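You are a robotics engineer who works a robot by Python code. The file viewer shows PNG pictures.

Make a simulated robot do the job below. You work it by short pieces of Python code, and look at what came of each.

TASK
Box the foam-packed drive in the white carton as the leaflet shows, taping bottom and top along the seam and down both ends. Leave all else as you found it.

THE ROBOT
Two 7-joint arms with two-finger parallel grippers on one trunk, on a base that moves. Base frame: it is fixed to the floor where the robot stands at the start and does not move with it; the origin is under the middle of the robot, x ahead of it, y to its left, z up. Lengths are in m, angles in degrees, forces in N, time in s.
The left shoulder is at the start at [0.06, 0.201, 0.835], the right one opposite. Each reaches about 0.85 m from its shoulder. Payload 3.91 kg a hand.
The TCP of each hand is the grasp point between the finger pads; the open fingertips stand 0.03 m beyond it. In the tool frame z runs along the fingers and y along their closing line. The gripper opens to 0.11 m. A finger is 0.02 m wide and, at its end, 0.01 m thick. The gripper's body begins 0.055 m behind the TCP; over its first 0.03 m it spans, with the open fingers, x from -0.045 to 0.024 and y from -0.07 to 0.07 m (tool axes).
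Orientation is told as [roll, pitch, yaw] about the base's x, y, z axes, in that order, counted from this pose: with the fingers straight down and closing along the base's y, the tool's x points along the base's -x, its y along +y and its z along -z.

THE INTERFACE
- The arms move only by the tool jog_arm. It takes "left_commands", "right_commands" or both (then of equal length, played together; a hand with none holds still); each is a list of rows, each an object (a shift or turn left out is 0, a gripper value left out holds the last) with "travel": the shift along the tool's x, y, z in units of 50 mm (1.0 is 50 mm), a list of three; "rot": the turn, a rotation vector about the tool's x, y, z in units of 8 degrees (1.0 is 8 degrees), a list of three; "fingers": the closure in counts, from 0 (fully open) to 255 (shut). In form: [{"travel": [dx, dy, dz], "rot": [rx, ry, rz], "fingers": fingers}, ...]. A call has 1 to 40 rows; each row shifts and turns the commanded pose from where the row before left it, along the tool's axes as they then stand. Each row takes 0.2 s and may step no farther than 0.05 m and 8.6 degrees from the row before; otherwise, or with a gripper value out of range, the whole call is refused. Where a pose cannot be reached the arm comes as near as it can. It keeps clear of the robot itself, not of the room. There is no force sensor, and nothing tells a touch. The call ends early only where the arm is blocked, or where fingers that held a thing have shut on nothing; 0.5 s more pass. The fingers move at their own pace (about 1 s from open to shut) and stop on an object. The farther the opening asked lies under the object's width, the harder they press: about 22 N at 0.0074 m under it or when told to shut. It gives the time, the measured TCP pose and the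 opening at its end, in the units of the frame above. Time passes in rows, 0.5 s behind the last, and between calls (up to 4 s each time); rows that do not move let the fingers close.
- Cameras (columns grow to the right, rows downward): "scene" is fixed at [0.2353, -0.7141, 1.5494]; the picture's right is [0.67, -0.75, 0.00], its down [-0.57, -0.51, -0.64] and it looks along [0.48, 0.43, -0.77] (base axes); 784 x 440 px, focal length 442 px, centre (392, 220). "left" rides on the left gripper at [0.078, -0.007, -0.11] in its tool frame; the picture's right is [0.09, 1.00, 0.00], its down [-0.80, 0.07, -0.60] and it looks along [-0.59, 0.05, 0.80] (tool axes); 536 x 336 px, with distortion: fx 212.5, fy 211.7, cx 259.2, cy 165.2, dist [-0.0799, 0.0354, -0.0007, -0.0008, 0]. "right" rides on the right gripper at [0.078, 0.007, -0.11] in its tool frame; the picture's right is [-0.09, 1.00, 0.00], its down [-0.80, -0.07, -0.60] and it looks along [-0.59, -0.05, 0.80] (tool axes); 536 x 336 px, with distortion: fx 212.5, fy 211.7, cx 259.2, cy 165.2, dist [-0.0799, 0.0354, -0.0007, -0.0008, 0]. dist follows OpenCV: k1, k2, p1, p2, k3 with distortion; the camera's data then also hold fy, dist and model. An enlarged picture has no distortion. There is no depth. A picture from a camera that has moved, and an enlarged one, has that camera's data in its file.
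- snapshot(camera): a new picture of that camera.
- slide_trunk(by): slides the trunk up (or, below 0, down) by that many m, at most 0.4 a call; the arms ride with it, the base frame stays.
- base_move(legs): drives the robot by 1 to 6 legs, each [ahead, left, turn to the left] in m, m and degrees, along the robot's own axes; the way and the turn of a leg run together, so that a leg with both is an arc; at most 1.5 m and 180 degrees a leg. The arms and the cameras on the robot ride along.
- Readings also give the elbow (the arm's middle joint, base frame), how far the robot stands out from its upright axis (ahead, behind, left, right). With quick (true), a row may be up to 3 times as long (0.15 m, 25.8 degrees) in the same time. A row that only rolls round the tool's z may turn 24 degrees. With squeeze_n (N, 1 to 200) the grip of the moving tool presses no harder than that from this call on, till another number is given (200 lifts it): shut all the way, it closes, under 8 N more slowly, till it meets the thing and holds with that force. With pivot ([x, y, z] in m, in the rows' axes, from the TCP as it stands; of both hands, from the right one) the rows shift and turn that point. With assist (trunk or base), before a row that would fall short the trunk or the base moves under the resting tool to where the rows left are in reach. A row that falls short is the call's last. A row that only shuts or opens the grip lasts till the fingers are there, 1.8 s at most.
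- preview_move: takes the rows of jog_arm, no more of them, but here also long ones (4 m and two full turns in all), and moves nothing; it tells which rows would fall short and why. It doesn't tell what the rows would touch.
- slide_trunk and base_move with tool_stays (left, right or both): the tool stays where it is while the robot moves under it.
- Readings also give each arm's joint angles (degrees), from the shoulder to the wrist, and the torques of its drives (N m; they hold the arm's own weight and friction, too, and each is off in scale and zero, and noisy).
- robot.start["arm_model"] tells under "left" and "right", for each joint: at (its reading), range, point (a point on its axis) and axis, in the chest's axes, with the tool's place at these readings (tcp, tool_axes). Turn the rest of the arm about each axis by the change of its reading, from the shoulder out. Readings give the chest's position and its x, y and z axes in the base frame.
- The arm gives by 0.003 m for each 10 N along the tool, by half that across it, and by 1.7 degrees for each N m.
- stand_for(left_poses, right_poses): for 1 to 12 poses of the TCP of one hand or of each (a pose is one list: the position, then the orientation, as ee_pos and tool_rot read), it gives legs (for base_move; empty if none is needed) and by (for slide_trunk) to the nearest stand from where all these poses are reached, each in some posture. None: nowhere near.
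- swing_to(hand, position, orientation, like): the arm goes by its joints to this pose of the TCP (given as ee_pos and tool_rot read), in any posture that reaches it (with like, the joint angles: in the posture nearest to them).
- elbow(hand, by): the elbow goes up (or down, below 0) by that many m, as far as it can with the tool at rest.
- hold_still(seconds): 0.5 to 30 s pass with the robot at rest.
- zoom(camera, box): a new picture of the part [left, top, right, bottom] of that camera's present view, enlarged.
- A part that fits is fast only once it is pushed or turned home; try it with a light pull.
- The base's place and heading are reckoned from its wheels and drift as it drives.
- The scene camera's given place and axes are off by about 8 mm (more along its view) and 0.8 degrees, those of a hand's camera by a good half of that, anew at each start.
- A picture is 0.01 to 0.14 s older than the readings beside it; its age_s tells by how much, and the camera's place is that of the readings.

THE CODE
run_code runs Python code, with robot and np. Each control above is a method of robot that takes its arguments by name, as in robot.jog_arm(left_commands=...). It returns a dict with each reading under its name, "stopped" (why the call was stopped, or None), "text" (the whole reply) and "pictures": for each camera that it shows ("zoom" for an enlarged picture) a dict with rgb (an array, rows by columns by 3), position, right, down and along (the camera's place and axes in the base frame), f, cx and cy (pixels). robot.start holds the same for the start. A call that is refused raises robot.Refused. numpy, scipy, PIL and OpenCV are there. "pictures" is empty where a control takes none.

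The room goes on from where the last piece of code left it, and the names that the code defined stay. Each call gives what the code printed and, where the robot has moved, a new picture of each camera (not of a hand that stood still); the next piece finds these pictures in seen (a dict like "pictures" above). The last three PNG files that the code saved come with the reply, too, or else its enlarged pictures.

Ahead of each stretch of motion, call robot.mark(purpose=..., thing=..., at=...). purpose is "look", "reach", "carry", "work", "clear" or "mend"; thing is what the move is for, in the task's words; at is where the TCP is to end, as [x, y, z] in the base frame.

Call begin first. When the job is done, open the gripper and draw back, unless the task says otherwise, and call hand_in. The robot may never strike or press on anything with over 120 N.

Request:
begin()

```text
The code runs in /workdir/runs/start0.
t: 0.0
left_ee_pos: [0.4449, -0.0297, 1.0466]
left_tool_rot: [0.0, 0.1, -0.1]
left_gripper_width: 0.1099
left_joint angles: [-43.7, 40.3, -1.3, 39.3, -15.1, 113.4, 38.1]
left_joint torques: [-4.19, -11.82, 0.39, -6.96, 0.12, -0.03, -0.25]
left_elbow: [0.2201, 0.1477, 1.1288]
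right_ee_pos: [0.303, -0.4165, 0.9522]
right_tool_rot: [0.1, 0.1, -0.1]
right_gripper_width: 0.1098
right_joint angles: [16.3, -8.9, -3.5, 91.0, -19.4, 90.8, -21.2]
right_joint torques: [-1.58, -5.22, 1.98, -5.98, 0.03, 0.07, -0.02]
right_elbow: [0.0118, -0.303, 1.1533]
trunk travel left (down, up): [-0.279, 0.311]
robot x, y, heading: [0.0047, -0.0012, 0.1]
stands out: [0.498, 0.287, 0.298, 0.486]
chest position: [0.0015, -0.0013, 0.8346]
chest axes: [[1.0, 0.0, -0.0013], [0.0, 1.0, 0.001], [0.0013, -0.001, 1.0]]
at 0 s; pictures: scene, right, left
```

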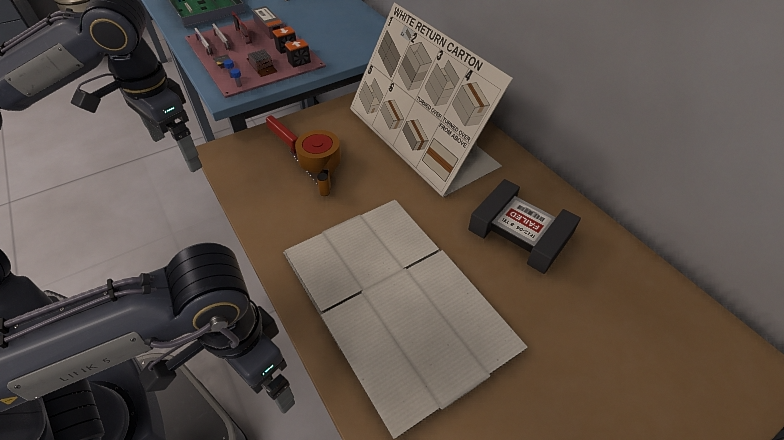

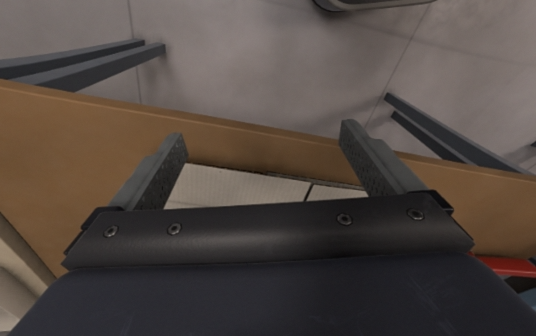

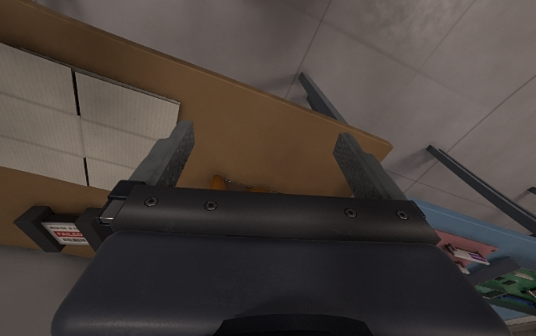

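```python
from PIL import Image
import cv2
def sv(p,name): Image.fromarray(p['rgb']).save(name)
r=robot.zoom(camera='scene',box=[345,0,525,200]); sv(r['pictures']['zoom'],'z1.png'); print(r['pictures']['zoom']['rgb'].shape, r['text'])
r=robot.zoom(camera='scene',box=[250,105,370,205]); sv(r['pictures']['zoom'],'z2.png')
r=robot.zoom(camera='scene',box=[270,185,540,440]); sv(r['pictures']['zoom'],'z3.png')
print(robot.start.keys()); print(robot.start['arm_model'])
print({k:v for k,v in robot.start['pictures']['scene'].items() if k!='rgb'})
```

```text
(440, 784, 3) 2.20 times; it has an f, cx and cy of its own
dict_keys(['stopped', 'text', 't', 'left_ee_pos', 'left_tool_rot', 'left_gripper_width', 'left_joint angles', 'left_joint torques', 'left_elbow', 'right_ee_pos', 'right_tool_rot', 'right_gripper_width', 'right_joint angles', 'right_joint torques', 'right_elbow', 'trunk travel left (down, up)', 'robot x, y, heading', 'stands out', 'chest position', 'chest axes', 'pictures', 'arm_model'])
{'left': {'at': [-43.67, 40.31, -1.31, 39.35, -15.06, 113.43, 38.14], 'range': [[-129.0, 129.0], [-84.0, 118.0], [-147.0, 147.0], [2.0, 152.0], [-164.0, 164.0], [-115.0, 115.0], [-172.0, 172.0]], 'point': [[0.0591, 0.1469, -0.151], [0.0589, 0.2023, 0.0001], [0.1063, 0.1863, 0.0883], [0.2167, 0.1491, 0.2942], [0.2887, 0.0926, 0.3341], [0.4417, -0.0276, 0.4189], [0.4418, -0.0276, 0.3489]], 'axis': [[-0.0012, 0.3439, 0.939], [0.6908, 0.6792, -0.2478], [-0.4669, 0.1573, -0.8702], [0.678, 0.6955, -0.238], [-0.721, 0.5662, -0.3995], [0.6176, 0.7865, 0.0002], [-0.0017, 0.0011, 1.0]], 'slides': [False, False, False, False, False, False, False], 'tcp': [0.442, -0.0278, 0.2139], 'tool_axes': [[-1.0, 0.0, -0.0017], [0.0, 1.0, -0.0011], [0.0017, -0.0011, -1.0]]}, 'right': {'at': [16.28, -8.85,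 -3.48, 90.95, -19.36, 90.78, -21.23], 'range': [[-129.0, 129.0], [-84.0, 118.0], [-147.0, 147.0], [2.0, 152.0], [-164.0, 164.0], [-115.0, 115.0], [-172.0, 172.0]], 'point': [[0.0591, -0.1455, -0.1507], [0.0589, -0.2006, 0.0005], [0.0438, -0.2307, 0.0961], [0.0086, -0.3011, 0.3193], [0.1016, -0.3372, 0.3208], [0.2994, -0.414, 0.3241], [0.2995, -0.4141, 0.2541]], 'axis': [[0.0012, 0.342, -0.9397], [0.2799, 0.9021, 0.3286], [-0.1489, -0.2973, 0.9431], [0.337, 0.8814, 0.3311], [0.932, -0.3621, 0.0154], [0.3622, 0.9321, -0.0004], [0.0015, -0.001, -1.0]], 'slides': [False, False, False, False, False, False, False], 'tcp': [0.2997, -0.4143, 0.1191], 'tool_axes': [[-1.0, 0.0001, -0.0015], [0.0001, 1.0, -0.001], [0.0015, -0.001, -1.0]]}}
{'position': array([ 0.2353, -0.7141,  1.5494]), 'right': array([ 0.6668, -0.7452,  0.    ]), 'down': array([-0.5705, -0.5105, -0.6434]), 'along': array([ 0.4795,  0.429 , -0.7655]), 'f': 442.1, 'cx': 392.0, 'cy': 220.0, 'age_s': 0.016}
at 0 s; pictures: z1.png, z2.png, z3.png
```

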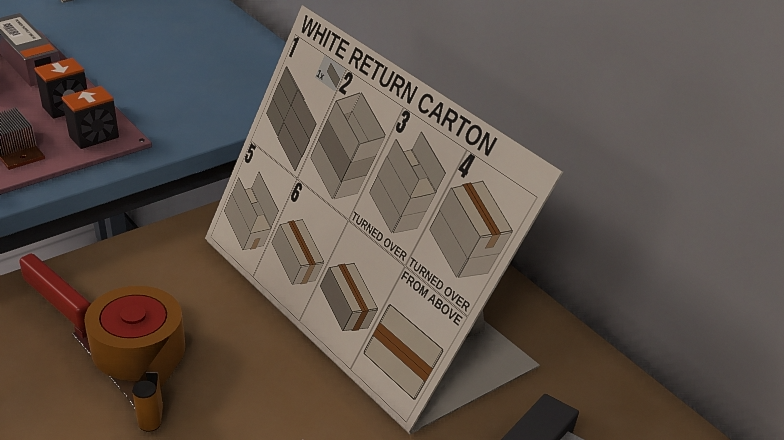

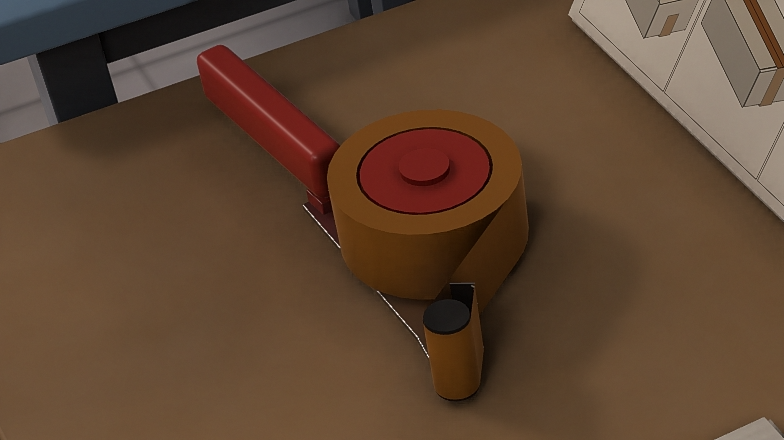

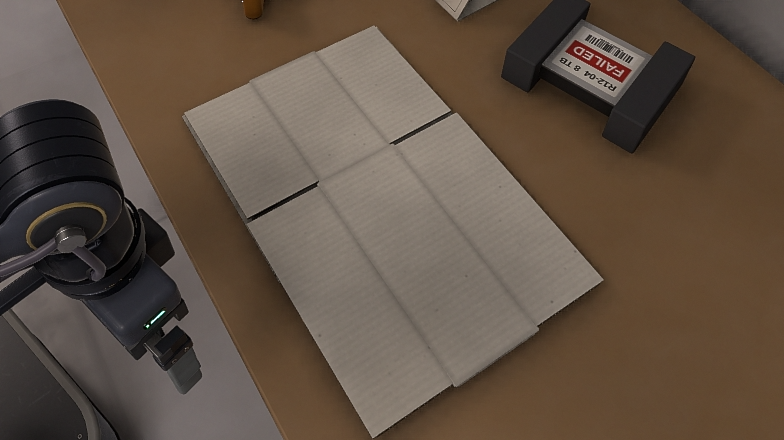

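```python
def zoom(cam,box,name=None):
    r=robot.zoom(camera=cam,box=box); p=r['pictures']['zoom']
    if name: sv(p,name)
    return p
S=robot.start['pictures']['scene']
def ray(p,u,v):
    if 'dist' in p and p.get('dist') is not None and np.any(p['dist']):
        K=np.array([[p['f'],0,p['cx']],[0,p.get('fy',p['f']),p['cy']],[0,0,1.]])
        x,y=cv2.undistortPoints(np.array([[[u,v]]],float),K,np.array(p['dist'],float))[0,0]
    else:
        x=(u-p['cx'])/p['f']; y=(v-p['cy'])/p.get('fy',p['f'])
    d=np.array(p['along'])+x*np.array(p['right'])+y*np.array(p['down'])
    return np.array(p['position']),d/np.linalg.norm(d)
def onz(p,u,v,z):
    o,d=ray(p,u,v); return o+d*(z-o[2])/d[2]
def proj(p,X):
    X=np.asarray(X,float)-np.array(p['position'])
    x=X@np.array(p['right']);y=X@np.array(p['down']);z=X@np.array(p['along'])
    x=x/z;y=y/z
    if 'dist' in p and p.get('dist') is not None:
        k1,k2,p1,p2,k3=p['dist']; r2=x*x+y*y; c=1+k1*r2+k2*r2**2+k3*r2**3
        x,y=x*c+2*p1*x*y+p2*(r2+2*x*x),y*c+p1*(r2+2*y*y)+2*p2*x*y
    return np.stack([p['cx']+p['f']*x,p['cy']+p.get('fy',p['f'])*y],-1)
def tri(obs):
    A=np.zeros((3,3));b=np.zeros(3);R=[]
    for p,u,v in obs:
        o,d=ray(p,u,v);M=np.eye(3)-np.outer(d,d);A+=M;b+=M@o;R.append((M,o))
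    X=np.linalg.solve(A,b)
    return X,[float(np.linalg.norm(M@(X-o))) for M,o in R]
# mosaic of the leaflet
src=np.array([[393.5,2.5],[512.5,77.5],[444,197],[350,108.5]],np.float32)
W,H=1500,1060
Hm=cv2.getPerspectiveTransform(np.array([[0,0],[W,0],[W,H],[0,H]],np.float32),src)
uu,vv=np.meshgrid(np.arange(W),np.arange(H)); P=np.stack([uu,vv,np.ones_like(uu)],-1)@Hm.T; P=P[...,:2]/P[...,2:]
D=S['along']+((P[...,0:1]-S['cx'])/S['f'])*S['right']+((P[...,1:2]-S['cy'])/S['f'])*S['down']
out=np.zeros((H,W,3),np.uint8)
for x0 in (345,400):
  for y0 in (0,65,130):
    p=zoom('scene',[x0,y0,x0+130,y0+73])
    Q=proj(p,S['position']+D).astype(np.float32)
    m=(Q[...,0]>1)&(Q[...,0]<782)&(Q[...,1]>1)&(Q[...,1]<438)
    im=cv2.remap(p['rgb'],Q[...,0],Q[...,1],cv2.INTER_CUBIC); out[m]=im[m]
print({k:v for k,v in p.items() if k!='rgb'})
Image.fromarray(np.clip(out*1.5,0,255).astype(np.uint8)).save('leaf.png')
```

```text
{'position': array([ 0.2353, -0.7141,  1.5494]), 'right': array([ 0.6668, -0.7452,  0.    ]), 'down': array([-0.5705, -0.5105, -0.6434]), 'along': array([ 0.4795,  0.429 , -0.7655]), 'f': 2665.0, 'cx': -48.0, 'cy': 542.5, 'age_s': 0.016}
at 0 s; pictures: leaf.png
```

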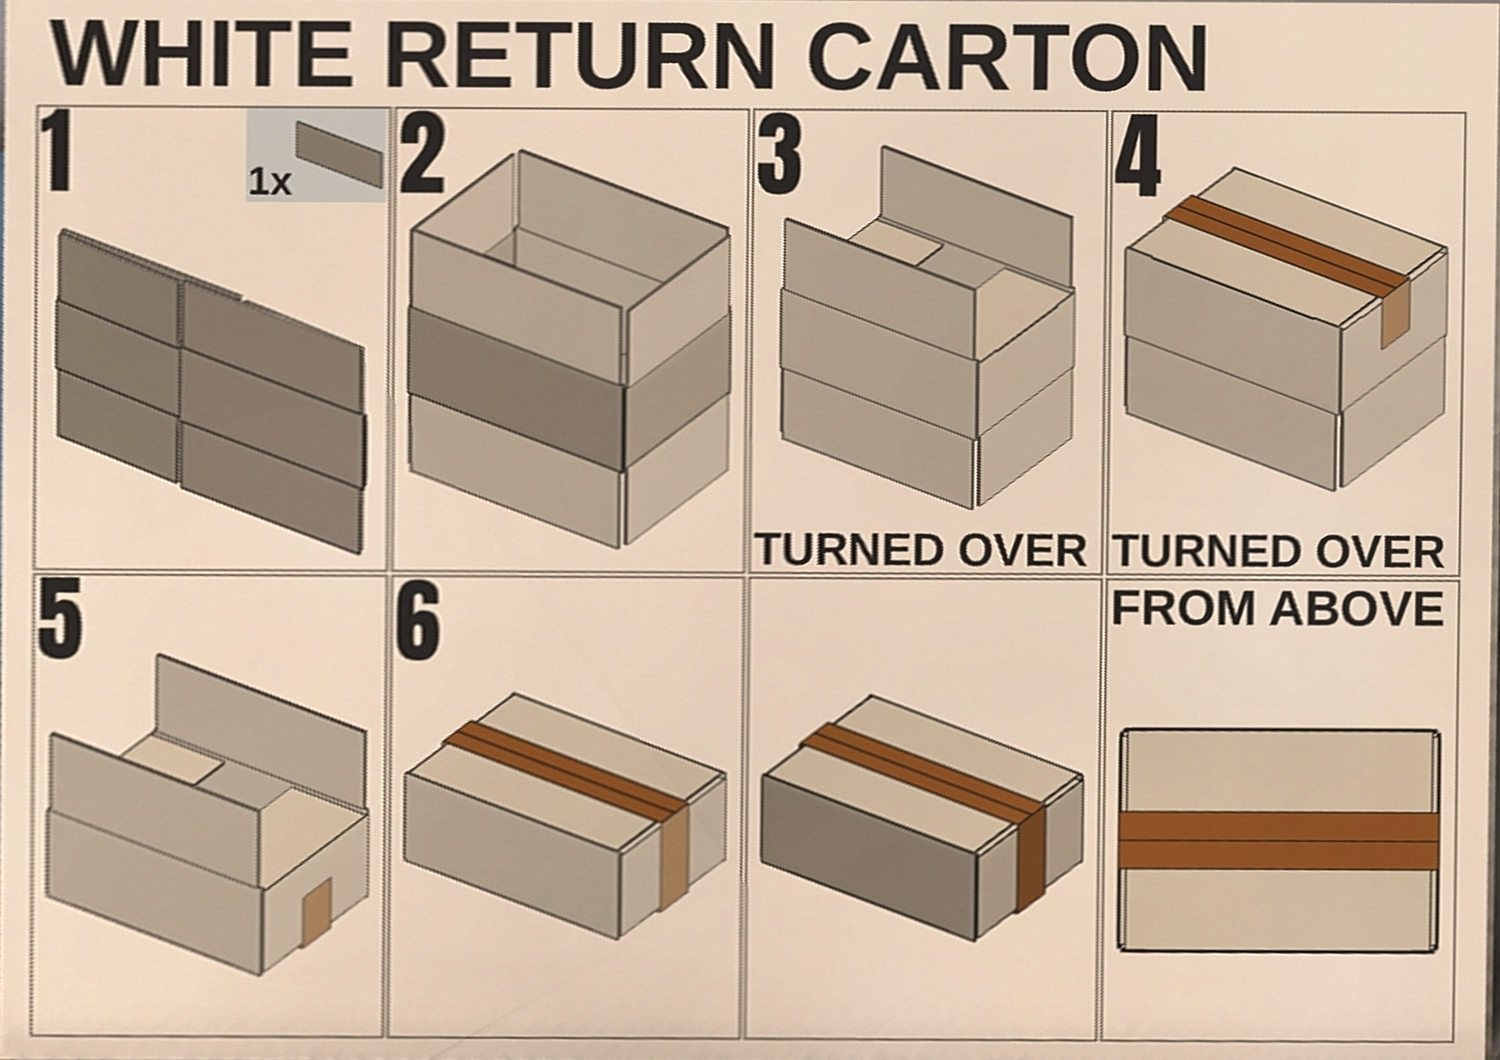

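```python
L0=robot.start['pictures']['left'];R0=robot.start['pictures']['right']
print({k:v for k,v in L0.items() if k!='rgb'})
zl1=zoom('left',[0,30,200,200],'z1.png')
zr1=zoom('right',[170,130,370,230],'z2.png')
zl2=zoom('left',[300,100,480,230],'z3.png')
```

```text
{'position': array([ 0.3668, -0.0372,  1.1564]), 'right': array([-0.0878,  0.9961,  0.001 ]), 'down': array([0.8018, 0.0701, 0.5934]), 'along': array([ 0.5911,  0.0528, -0.8049]), 'f': 212.5, 'cx': 259.2, 'cy': 165.2, 'fy': 211.7, 'dist': array([-0.0799,  0.0354, -0.0007, -0.0008,  0.    ]), 'model': 'radial', 'age_s': 0.025}
at 0 s; pictures: z1.png, z2.png, z3.png
```

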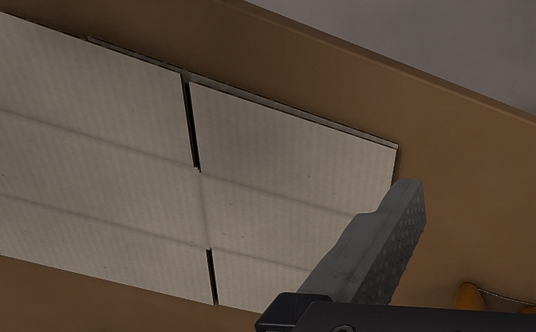

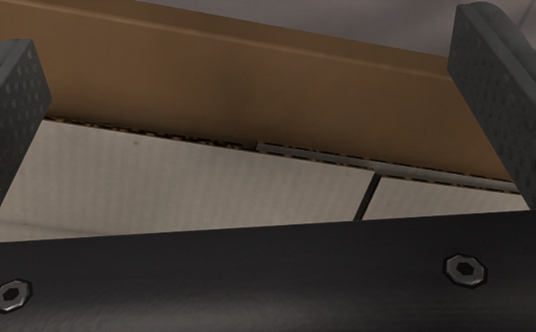

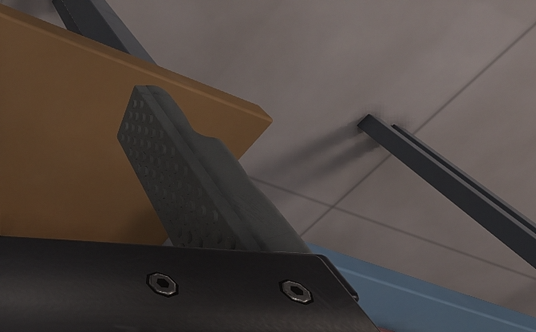

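```python
zs1=zoom('scene',[270,220,400,320],'z1.png')
zs2=zoom('scene',[370,340,540,440],'z2.png')
zs3=zoom('scene',[455,170,595,280],'z3.png')
```

```text
at 0 s; pictures: z1.png, z2.png, z3.png
```

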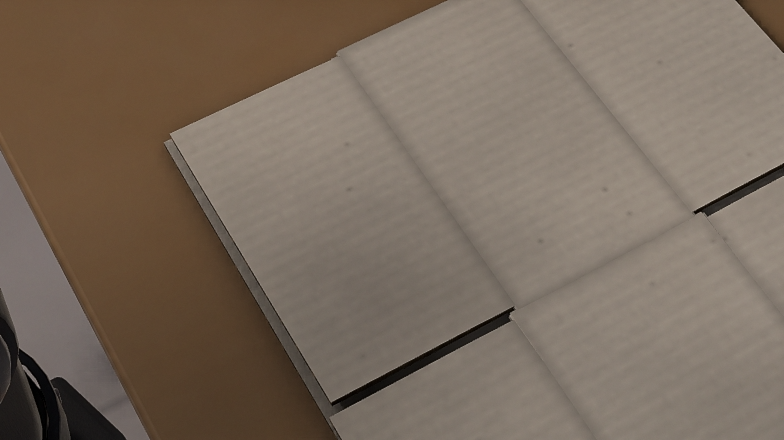

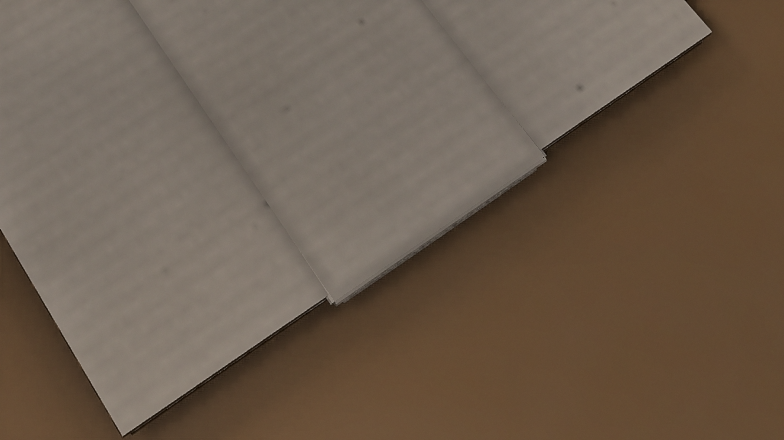

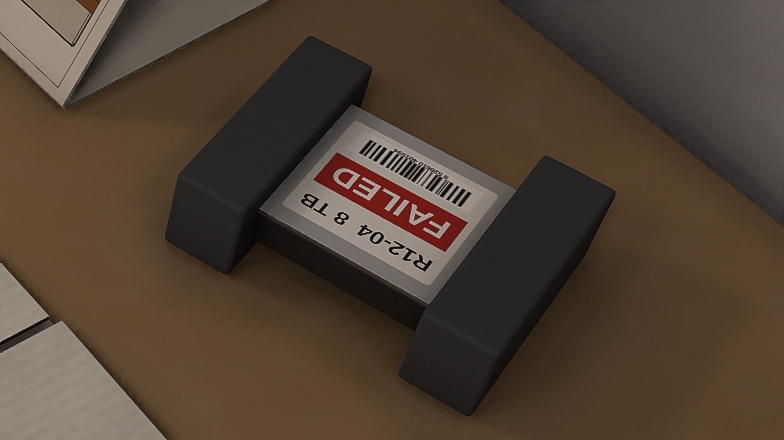

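```python
np.set_printoptions(precision=4,suppress=True,linewidth=160)
print(tri([(zs1,170,134),(zl1,398,148)]))
print(tri([(zs1,331,402),(zl1,189,82),(zr1,381,177)]))
print(tri([(zs1,331,416),(zl1,181,73),(zr1,375,172)]))
print(tri([(zs1,513,307),(zl1,201,172)]))
print(tri([(zs1,694,211),(zl1,211,248)]))
print(tri([(zs1,164,143),(zl1,398,144)]))
print(tri([(zl1,88,37),(zr1,258,143)]))
zs4=zoom('scene',[140,100,270,190],'z1.png')
zs5=zoom('scene',[340,185,470,275],'z2.png')
zl3=zoom('left',[0,170,130,270],'z3.png')
```

```text
(array([ 0.507 , -0.1673,  0.7826]), [0.007934929044053837, 0.007934929044053917])
(array([ 0.4627, -0.338 ,  0.7918]), [0.012200401926130415, 0.0070438398983367475, 0.007009769911615511])
(array([ 0.4575, -0.3424,  0.7915]), [0.011502774561442494, 0.006029066372566949, 0.007619388456168745])
(array([ 0.547 , -0.3618,  0.7867]), [0.007710169477980898, 0.007710169477980882])
(array([ 0.6401, -0.3886,  0.7874]), [0.0069744599309380295, 0.006974459930937832])
(array([ 0.5032, -0.1676,  0.7803]), [0.008678687944499655, 0.00867868794449975])
(array([ 0.4454, -0.4157,  0.7785]), [0.0019099378185337026, 0.0019099378185335643])
at 0 s; pictures: z1.png, z2.png, z3.png
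```

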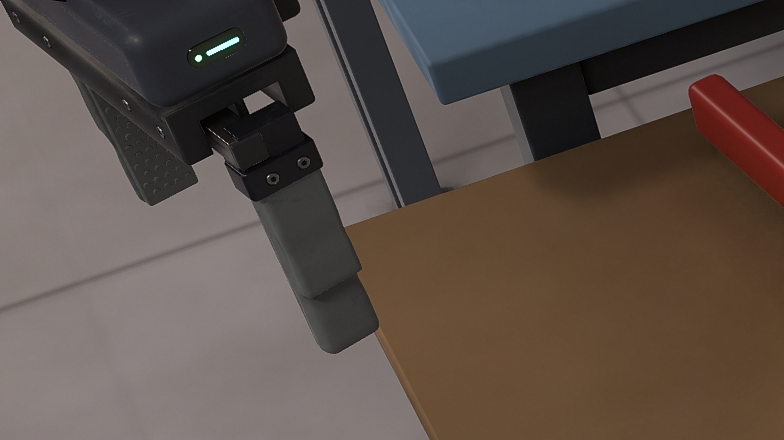

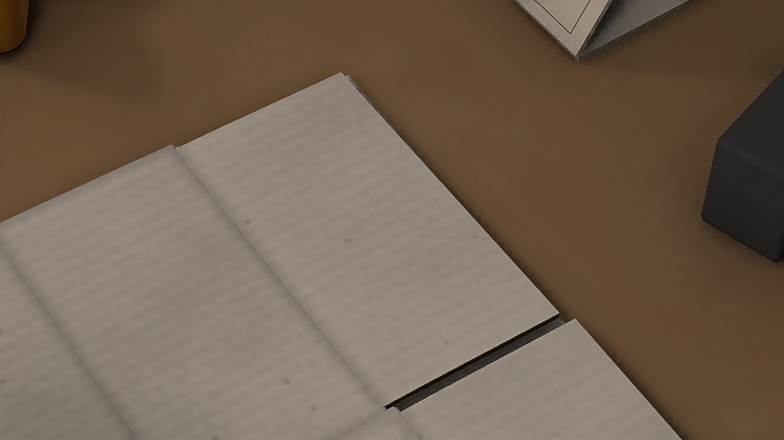

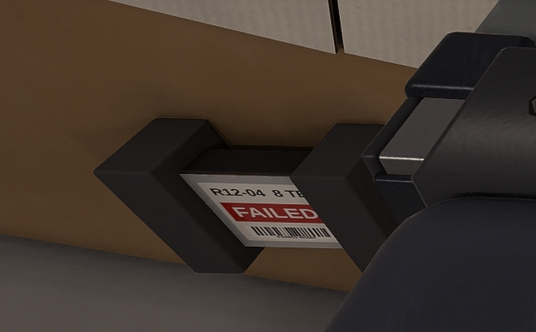

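```python
def br(p,g=1.8,s=1):
    im=Image.fromarray((255*(p['rgb']/255.)**(1/g)).astype(np.uint8))
    return im.resize((im.width*s,im.height*s),Image.LANCZOS) if s!=1 else im
def mos(ps,name,cols=2,g=1.5):
    ims=[br(p,g) if isinstance(p,dict) else p for p in ps]; w=max(i.width for i in ims);h=max(i.height for i in ims)
    M=Image.new('RGB',(w*cols,h*((len(ims)+cols-1)//cols)))
    for k,i in enumerate(ims): M.paste(i,(w*(k%cols),h*(k//cols)))
    M.save(name)
zs6=zoom('scene',[220,345,350,420]); br(zs6,1.5).save('z1.png')
fl1=zoom('left',[110,110,230,190]);fl2=zoom('left',[305,122,425,202])
fr1=zoom('right',[95,125,225,210]);fr2=zoom('right',[315,112,445,197])
mos([fl1,fl2,fr1,fr2],'z2.png')
from scipy.spatial.transform import Rotation as Rot, Slerp
R00=np.diag([-1.,1,-1])
def rpy2R(rpy): return Rot.from_euler('xyz',rpy,degrees=True).as_matrix()@R00
def R2rpy(R): return Rot.from_matrix(R@R00.T).as_euler('xyz',degrees=True)
st=robot.start
for h,ps in (('left',[zs4,fl1,fl2]),('right',[zs6,fr1,fr2])):
    R=rpy2R(st[h+'_tool_rot']);p=np.array(st[h+'_ee_pos'])
    for x in (-.01,.01):
        for y in (-.065,-.055,.055,.065):
            print(h,x,y,[proj(q,p+R@[x,y,.03]).round(0) for q in ps])
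```

```text
left -0.01 -0.065 [array([431., 313.]), array([292., 142.]), array([-506.,   93.])]
left -0.01 -0.055 [array([415., 301.]), array([345., 146.]), array([-453.,   97.])]
left -0.01 0.055 [array([253., 170.]), array([910., 189.]), array([107., 139.])]
left -0.01 0.065 [array([239., 159.]), array([959., 192.]), array([156., 143.])]
left 0.01 -0.065 [array([383., 342.]), array([275.,  44.]), array([-522.,   -4.])]
left 0.01 -0.055 [array([367., 329.]), array([333.,  49.]), array([-465.,    0.])]
left 0.01 0.055 [array([206., 195.]), array([940.,  99.]), array([137.,  50.])]
left 0.01 0.065 [array([192., 184.]), array([993., 103.]), array([190.,  54.])]
right -0.01 -0.065 [array([508., 278.]), array([349., 124.]), array([-498.,  175.])]
right -0.01 -0.055 [array([481., 250.]), array([396., 121.]), array([-452.,  172.])]
right -0.01 0.055 [array([201., -38.]), array([927.,  83.]), array([ 76., 134.])]
right -0.01 0.065 [array([178., -63.]), array([978.,  79.]), array([126., 131.])]
right 0.01 -0.065 [array([443., 343.]), array([317.,  40.]), array([-529.,   92.])]
right 0.01 -0.055 [array([416., 313.]), array([367.,  36.]), array([-480.,   88.])]
right 0.01 0.055 [array([137.,  16.]), array([940.,  -8.]), array([89., 44.])]
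right 0.01 0.065 [array([113.,  -8.]), array([995., -12.]), array([143.,  40.])]
at 0 s; pictures: z1.png, z2.png
```

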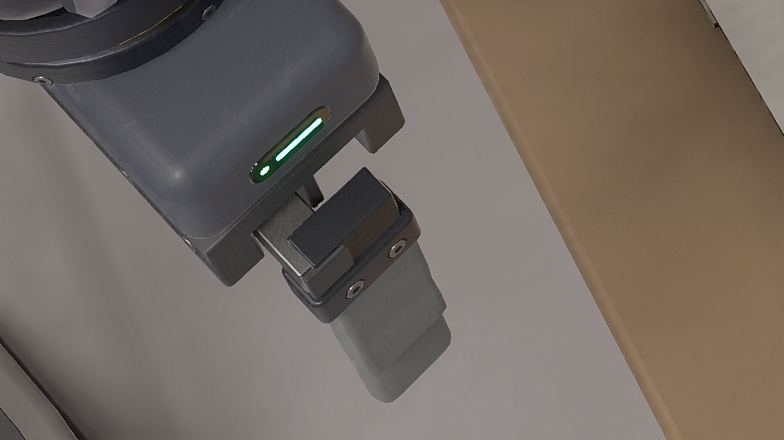

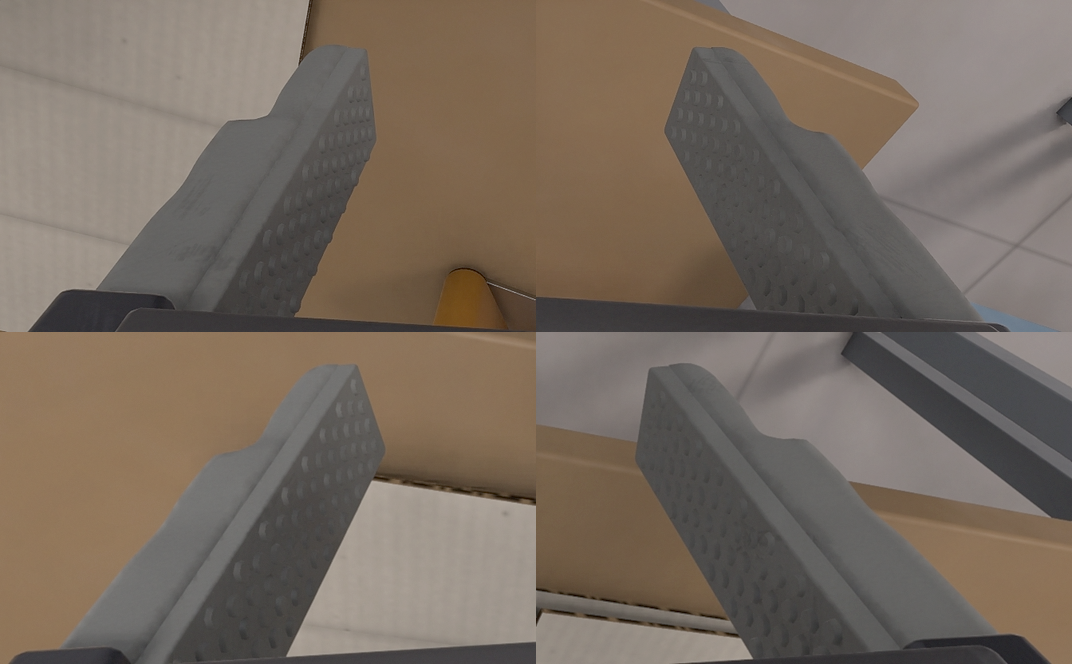

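```python
from scipy.optimize import least_squares
CAL={c:np.zeros(6) for c in ('scene','left','right')}
def cor(p,c,cal=None):
    v=(cal or CAL)[c]; A=np.stack([p['right'],p['down'],p['along']],1)
    A2=A@Rot.from_rotvec(v[3:]).as_matrix(); q=dict(p)
    q['position']=np.array(p['position'])+A@v[:3]; q['right'],q['down'],q['along']=A2.T
    return q
KN=[] # (cam,pic,u,v,X,sigma_m)
def tp(st,h,v): return np.array(st[h+'_ee_pos'])+rpy2R(st[h+'_tool_rot'])@np.array(v)
for c,p,u,v,h,t,s in [('left',fl1,366,49,'left',[.01,-.055,.03],.0007),('left',fl1,376,140,'left',[-.01,-.055,.03],.0007),
 ('left',fl2,159,48,'left',[.01,.055,.03],.0007),('left',fl2,129,131,'left',[-.01,.055,.03],.0007),
 ('right',fr1,356,33,'right',[.01,-.055,.03],.0007),('right',fr1,385,119,'right',[-.01,-.055,.03],.0007),
 ('right',fr2,114,36,'right',[.01,.055,.03],.0007),('right',fr2,100,128,'right',[-.01,.055,.03],.0007),
 ('scene',zs4,355,341,'left',[0,-.061,.03],.001),('scene',zs4,150,206,'left',[.01,.055,.03],.001),('scene',zs4,198,181,'left',[-.01,.055,.03],.001),
 ('scene',zs6,421,373,'right',[0,-.061,.03],.001)]:
    KN.append((c,p,u,v,tp(st,h,t),s))
TR={'c_nl':[('scene',zs1,170,134),('left',zl1,398,148)],
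'slot1':[('scene',zs1,331,402),('left',zl1,189,82),('right',zr1,381,177)],
'slot2':[('scene',zs1,331,416),('left',zl1,181,73),('right',zr1,375,172)],
'k1':[('scene',zs1,513,307),('left',zl1,201,172)],
'k2':[('scene',zs1,694,211),('left',zl1,211,248)],
'slot3':[('scene',zs5,558,313),('left',zl1,218,305)],
'slot4':[('scene',zs5,576,319),('left',zl1,213,304)],
'low':[('left',zl1,88,37),('right',zr1,258,143)],
'd1':[('scene',zs3,429,304),('left',zl3,178,174)],
'd2':[('scene',zs3,516,189),('left',zl3,246,247)],
'd3':[('scene',zs3,470,417),('left',zl3,157,118)],
'd4':[('scene',zs3,616,190),('left',zl3,195,272)],
}
def ba():
    names=list(TR); X0=[tri([(cor(p,c),u,v) for c,p,u,v in TR[n]])[0] for n in names]
    sg={'scene':np.array([.006,.006,.01,.011,.011,.011]),'left':np.array([.0035,.0035,.005,.007,.007,.007])};sg['right']=sg['left']
    def res(x):
        cal={c:x[6*i:6*i+6] for i,c in enumerate(CAL)}; r=[]
        for c in cal: r+=list(cal[c]/sg[c])
        for c,p,u,v,X,s in KN:
            q=cor(p,c,cal); z=(X-q['position'])@q['along']; r+=list((proj(q,X)-[u,v])*z/p['f']/s)
        for k,n in enumerate(names):
            X=x[18+3*k:21+3*k]
            for c,p,u,v in TR[n]:
                q=cor(p,c,cal); z=(X-q['position'])@q['along']; r+=list((proj(q,X)-[u,v])*z/p['f']/.001)
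        return np.array(r)
    s=least_squares(res,np.concatenate([CAL[c] for c in CAL]+X0),loss='soft_l1',f_scale=2)
    for i,c in enumerate(CAL): CAL[c]=s.x[6*i:6*i+6]; print(c,CAL[c][:3],np.degrees(CAL[c][3:]))
    print('res',np.round(s.fun[18:],1))
    return {n:s.x[18+3*k:21+3*k] for k,n in enumerate(names)}
PT=ba()
for n in PT: print(n,PT[n])
```

```text
scene [-0.0028 -0.0088  0.0171] [ 0.0259  0.8299 -0.0985]
left [-0.004   0.0008 -0.0027] [-0.1131 -0.3477  0.0314]
right [-0.002  -0.0003  0.009 ] [-0.0302  0.3223  0.0239]
res [-0.  -0.7  0.1  0.5  0.1 -0.7 -0.2  0.8 -0.1 -0.8  0.4  0.3 -0.2 -0.3 -0.7  0.9 -1.2 -0.6  0.2  0.4  0.7  0.1 -0.3 -0.6 -0.2  0.3 -0.   0.4  0.8  0.  -0.
 -0.5  0.6  0.1 -0.2  0.3 -0.3  0.9  0.2 -0.5 -0.   0.1 -0.   0.1  0.  -0.  -0.  -0.   0.3 -0.7 -0.1 -0.8 -0.2  0.5  0.1  0.5  0.2 -0.3 -0.1  0.3 -0.1  0.2
  0.   0.2  0.  -0.2 -0.  -0.2  0.  -0.1 -0.  -0.1 -0.   0.1  0.   0.1]
c_nl [ 0.5156 -0.1742  0.7863]
slot1 [ 0.4678 -0.3414  0.795 ]
slot2 [ 0.4624 -0.3458  0.795 ]
k1 [ 0.5524 -0.3666  0.7956]
k2 [ 0.6442 -0.3936  0.7965]
slot3 [ 0.7291 -0.4184  0.7986]
slot4 [ 0.7312 -0.4261  0.7971]
low [ 0.4417 -0.4168  0.7857]
d1 [ 0.8434 -0.569   0.8284]
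d2 [ 0.9427 -0.565   0.8286]
d3 [ 0.8293 -0.613   0.7862]
d4 [ 0.9636 -0.6072  0.8422]
at 0 s; pictures: none, as the robot has not moved
```

```python
from PIL import ImageDraw
def ortho(ps,z,x0,x1,y0,y1,res=.001,grid=.05,g=1.4):
    # image: up = +x, left = +y
    xs=np.arange(x1,x0,-res);ys=np.arange(y1,y0,-res); Y,X=np.meshgrid(ys,xs)
    P=np.stack([X,Y,np.full_like(X,z)],-1); out=np.zeros(X.shape+(3,),np.uint8)
    for p in ps:
        Q=proj(p,P).astype(np.float32);h,w=p['rgb'].shape[:2]
        m=(Q[...,0]>1)&(Q[...,0]<w-2)&(Q[...,1]>1)&(Q[...,1]<h-2)&((P-p['position'])@p['along']>0)
        out[m]=cv2.remap(p['rgb'],Q[...,0],Q[...,1],cv2.INTER_CUBIC)[m]
    im=br({'rgb':out},g);d=ImageDraw.Draw(im,'RGBA')
    if grid:
        for x in np.arange(np.ceil(x0/grid)*grid,x1,grid):
            v=(x1-x)/res;d.line([0,v,im.width,v],fill=(0,255,255,70));d.text((2,v),'%.2f'%x,fill=(255,255,0))
        for y in np.arange(np.ceil(y0/grid)*grid,y1,grid):
            u=(y1-y)/res;d.line([u,0,u,im.height],fill=(0,255,255,70));d.text((u+2,2),'%.2f'%y,fill=(255,255,0))
    return im
tiles0=[cor(zoom('scene',[x,y,x+262,y+147]),'scene') for x in (100,320,522) for y in (0,100,200,293)]
ortho([cor(S,'scene')]+tiles0,.78,.2,1.2,-1.15,.35,.00115).save('z1.png')
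g1=zoom('scene',[290,145,360,200]); br(g1,1.8).save('z2.png')
g2=zoom('left',[200,165,290,205]); g3=zoom('right',[460,240,536,300]); mos([g2,g3],'z3.png')
```

```text
at 0 s; pictures: z1.png, z2.png, z3.png
```

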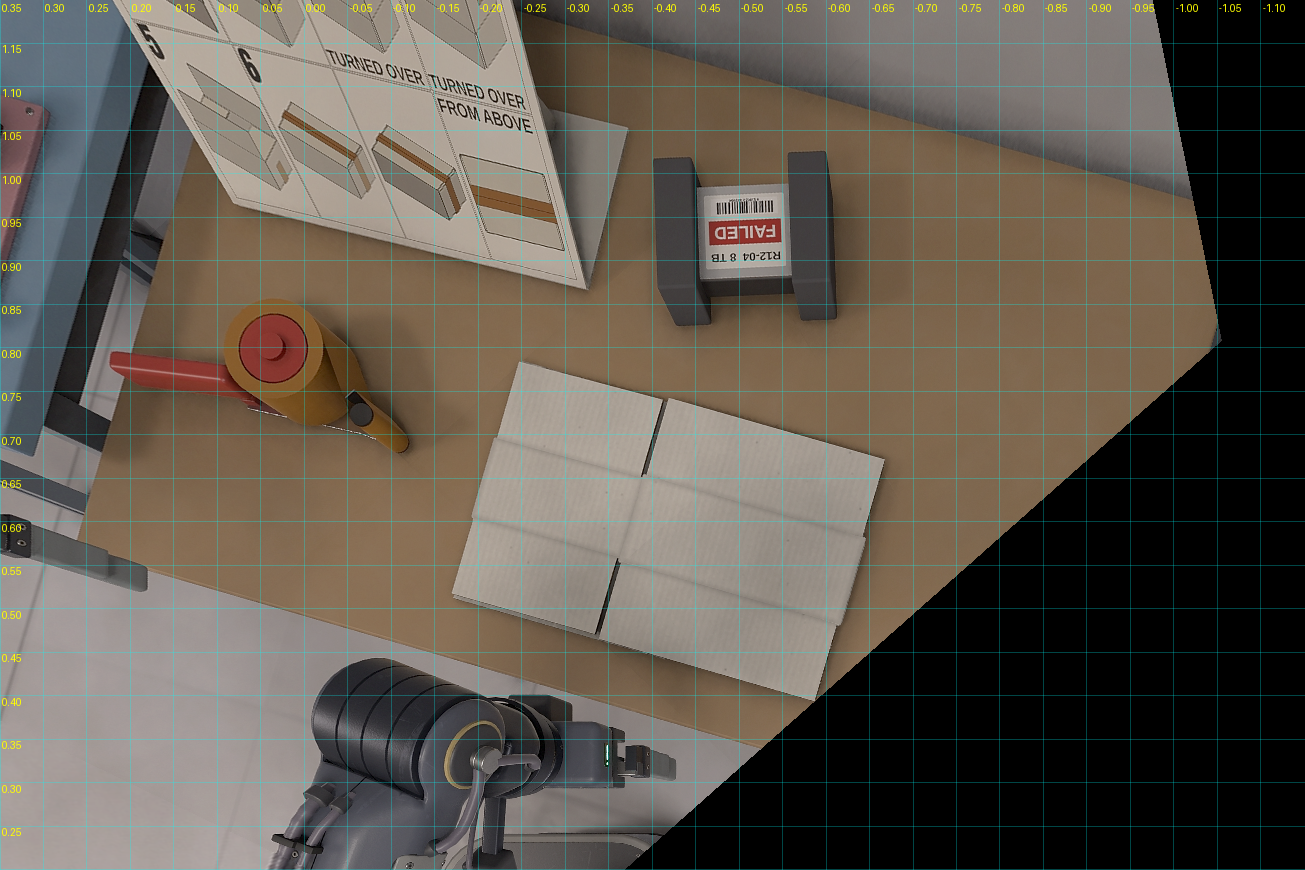

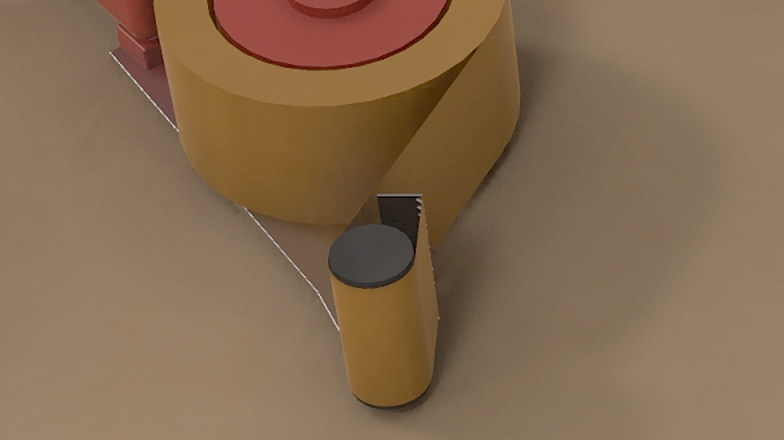

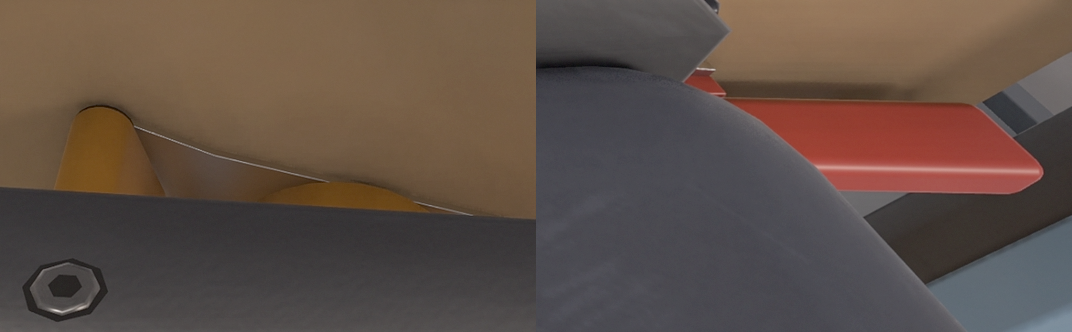

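```python
a=zoom('scene',[0,240,300,440]); b=zoom('scene',[0,0,300,200]); mos([a,b],'z1.png',1,2.2)
e1=zoom('right',[235,160,325,200]); e2=zoom('left',[25,45,115,100]); e3=zoom('scene',[300,285,365,325]); e4=zoom('left',[130,75,200,120]); mos([e1,e2,e3,e4],'z2.png',2,1.8)
mos([br(R0,1.8,2),br(L0,1.8,2)],'z3.png',1)
sc=lambda p:cor(p,'scene')
for n,p,u,v,z in [('nl',zs1,170,134,.787),('fl',zs5,342,72,.787),('nr',zs2,122,435,.796),('fr',zs2,711,32,.796),('fold r n',zs2,334,304,.796),('fold r f',zs2,546,157,.796),('fold l n',zs1,336,52,.787),('fold l f',zs5,174,145,.787)]:
    print(n,onz(sc(p),u,v,z))
```

```text
nl [ 0.5158 -0.1746  0.787 ]
fl [ 0.7801 -0.2515  0.787 ]
nr [ 0.3913 -0.5884  0.796 ]
fr [ 0.6628 -0.6677  0.796 ]
fold r n [ 0.4767 -0.6176  0.796 ]
fold r f [ 0.5751 -0.6459  0.796 ]
fold l n [ 0.6028 -0.1966  0.787 ]
fold l f [ 0.6938 -0.224   0.787 ]
at 0 s; pictures: z1.png, z2.png, z3.png
```

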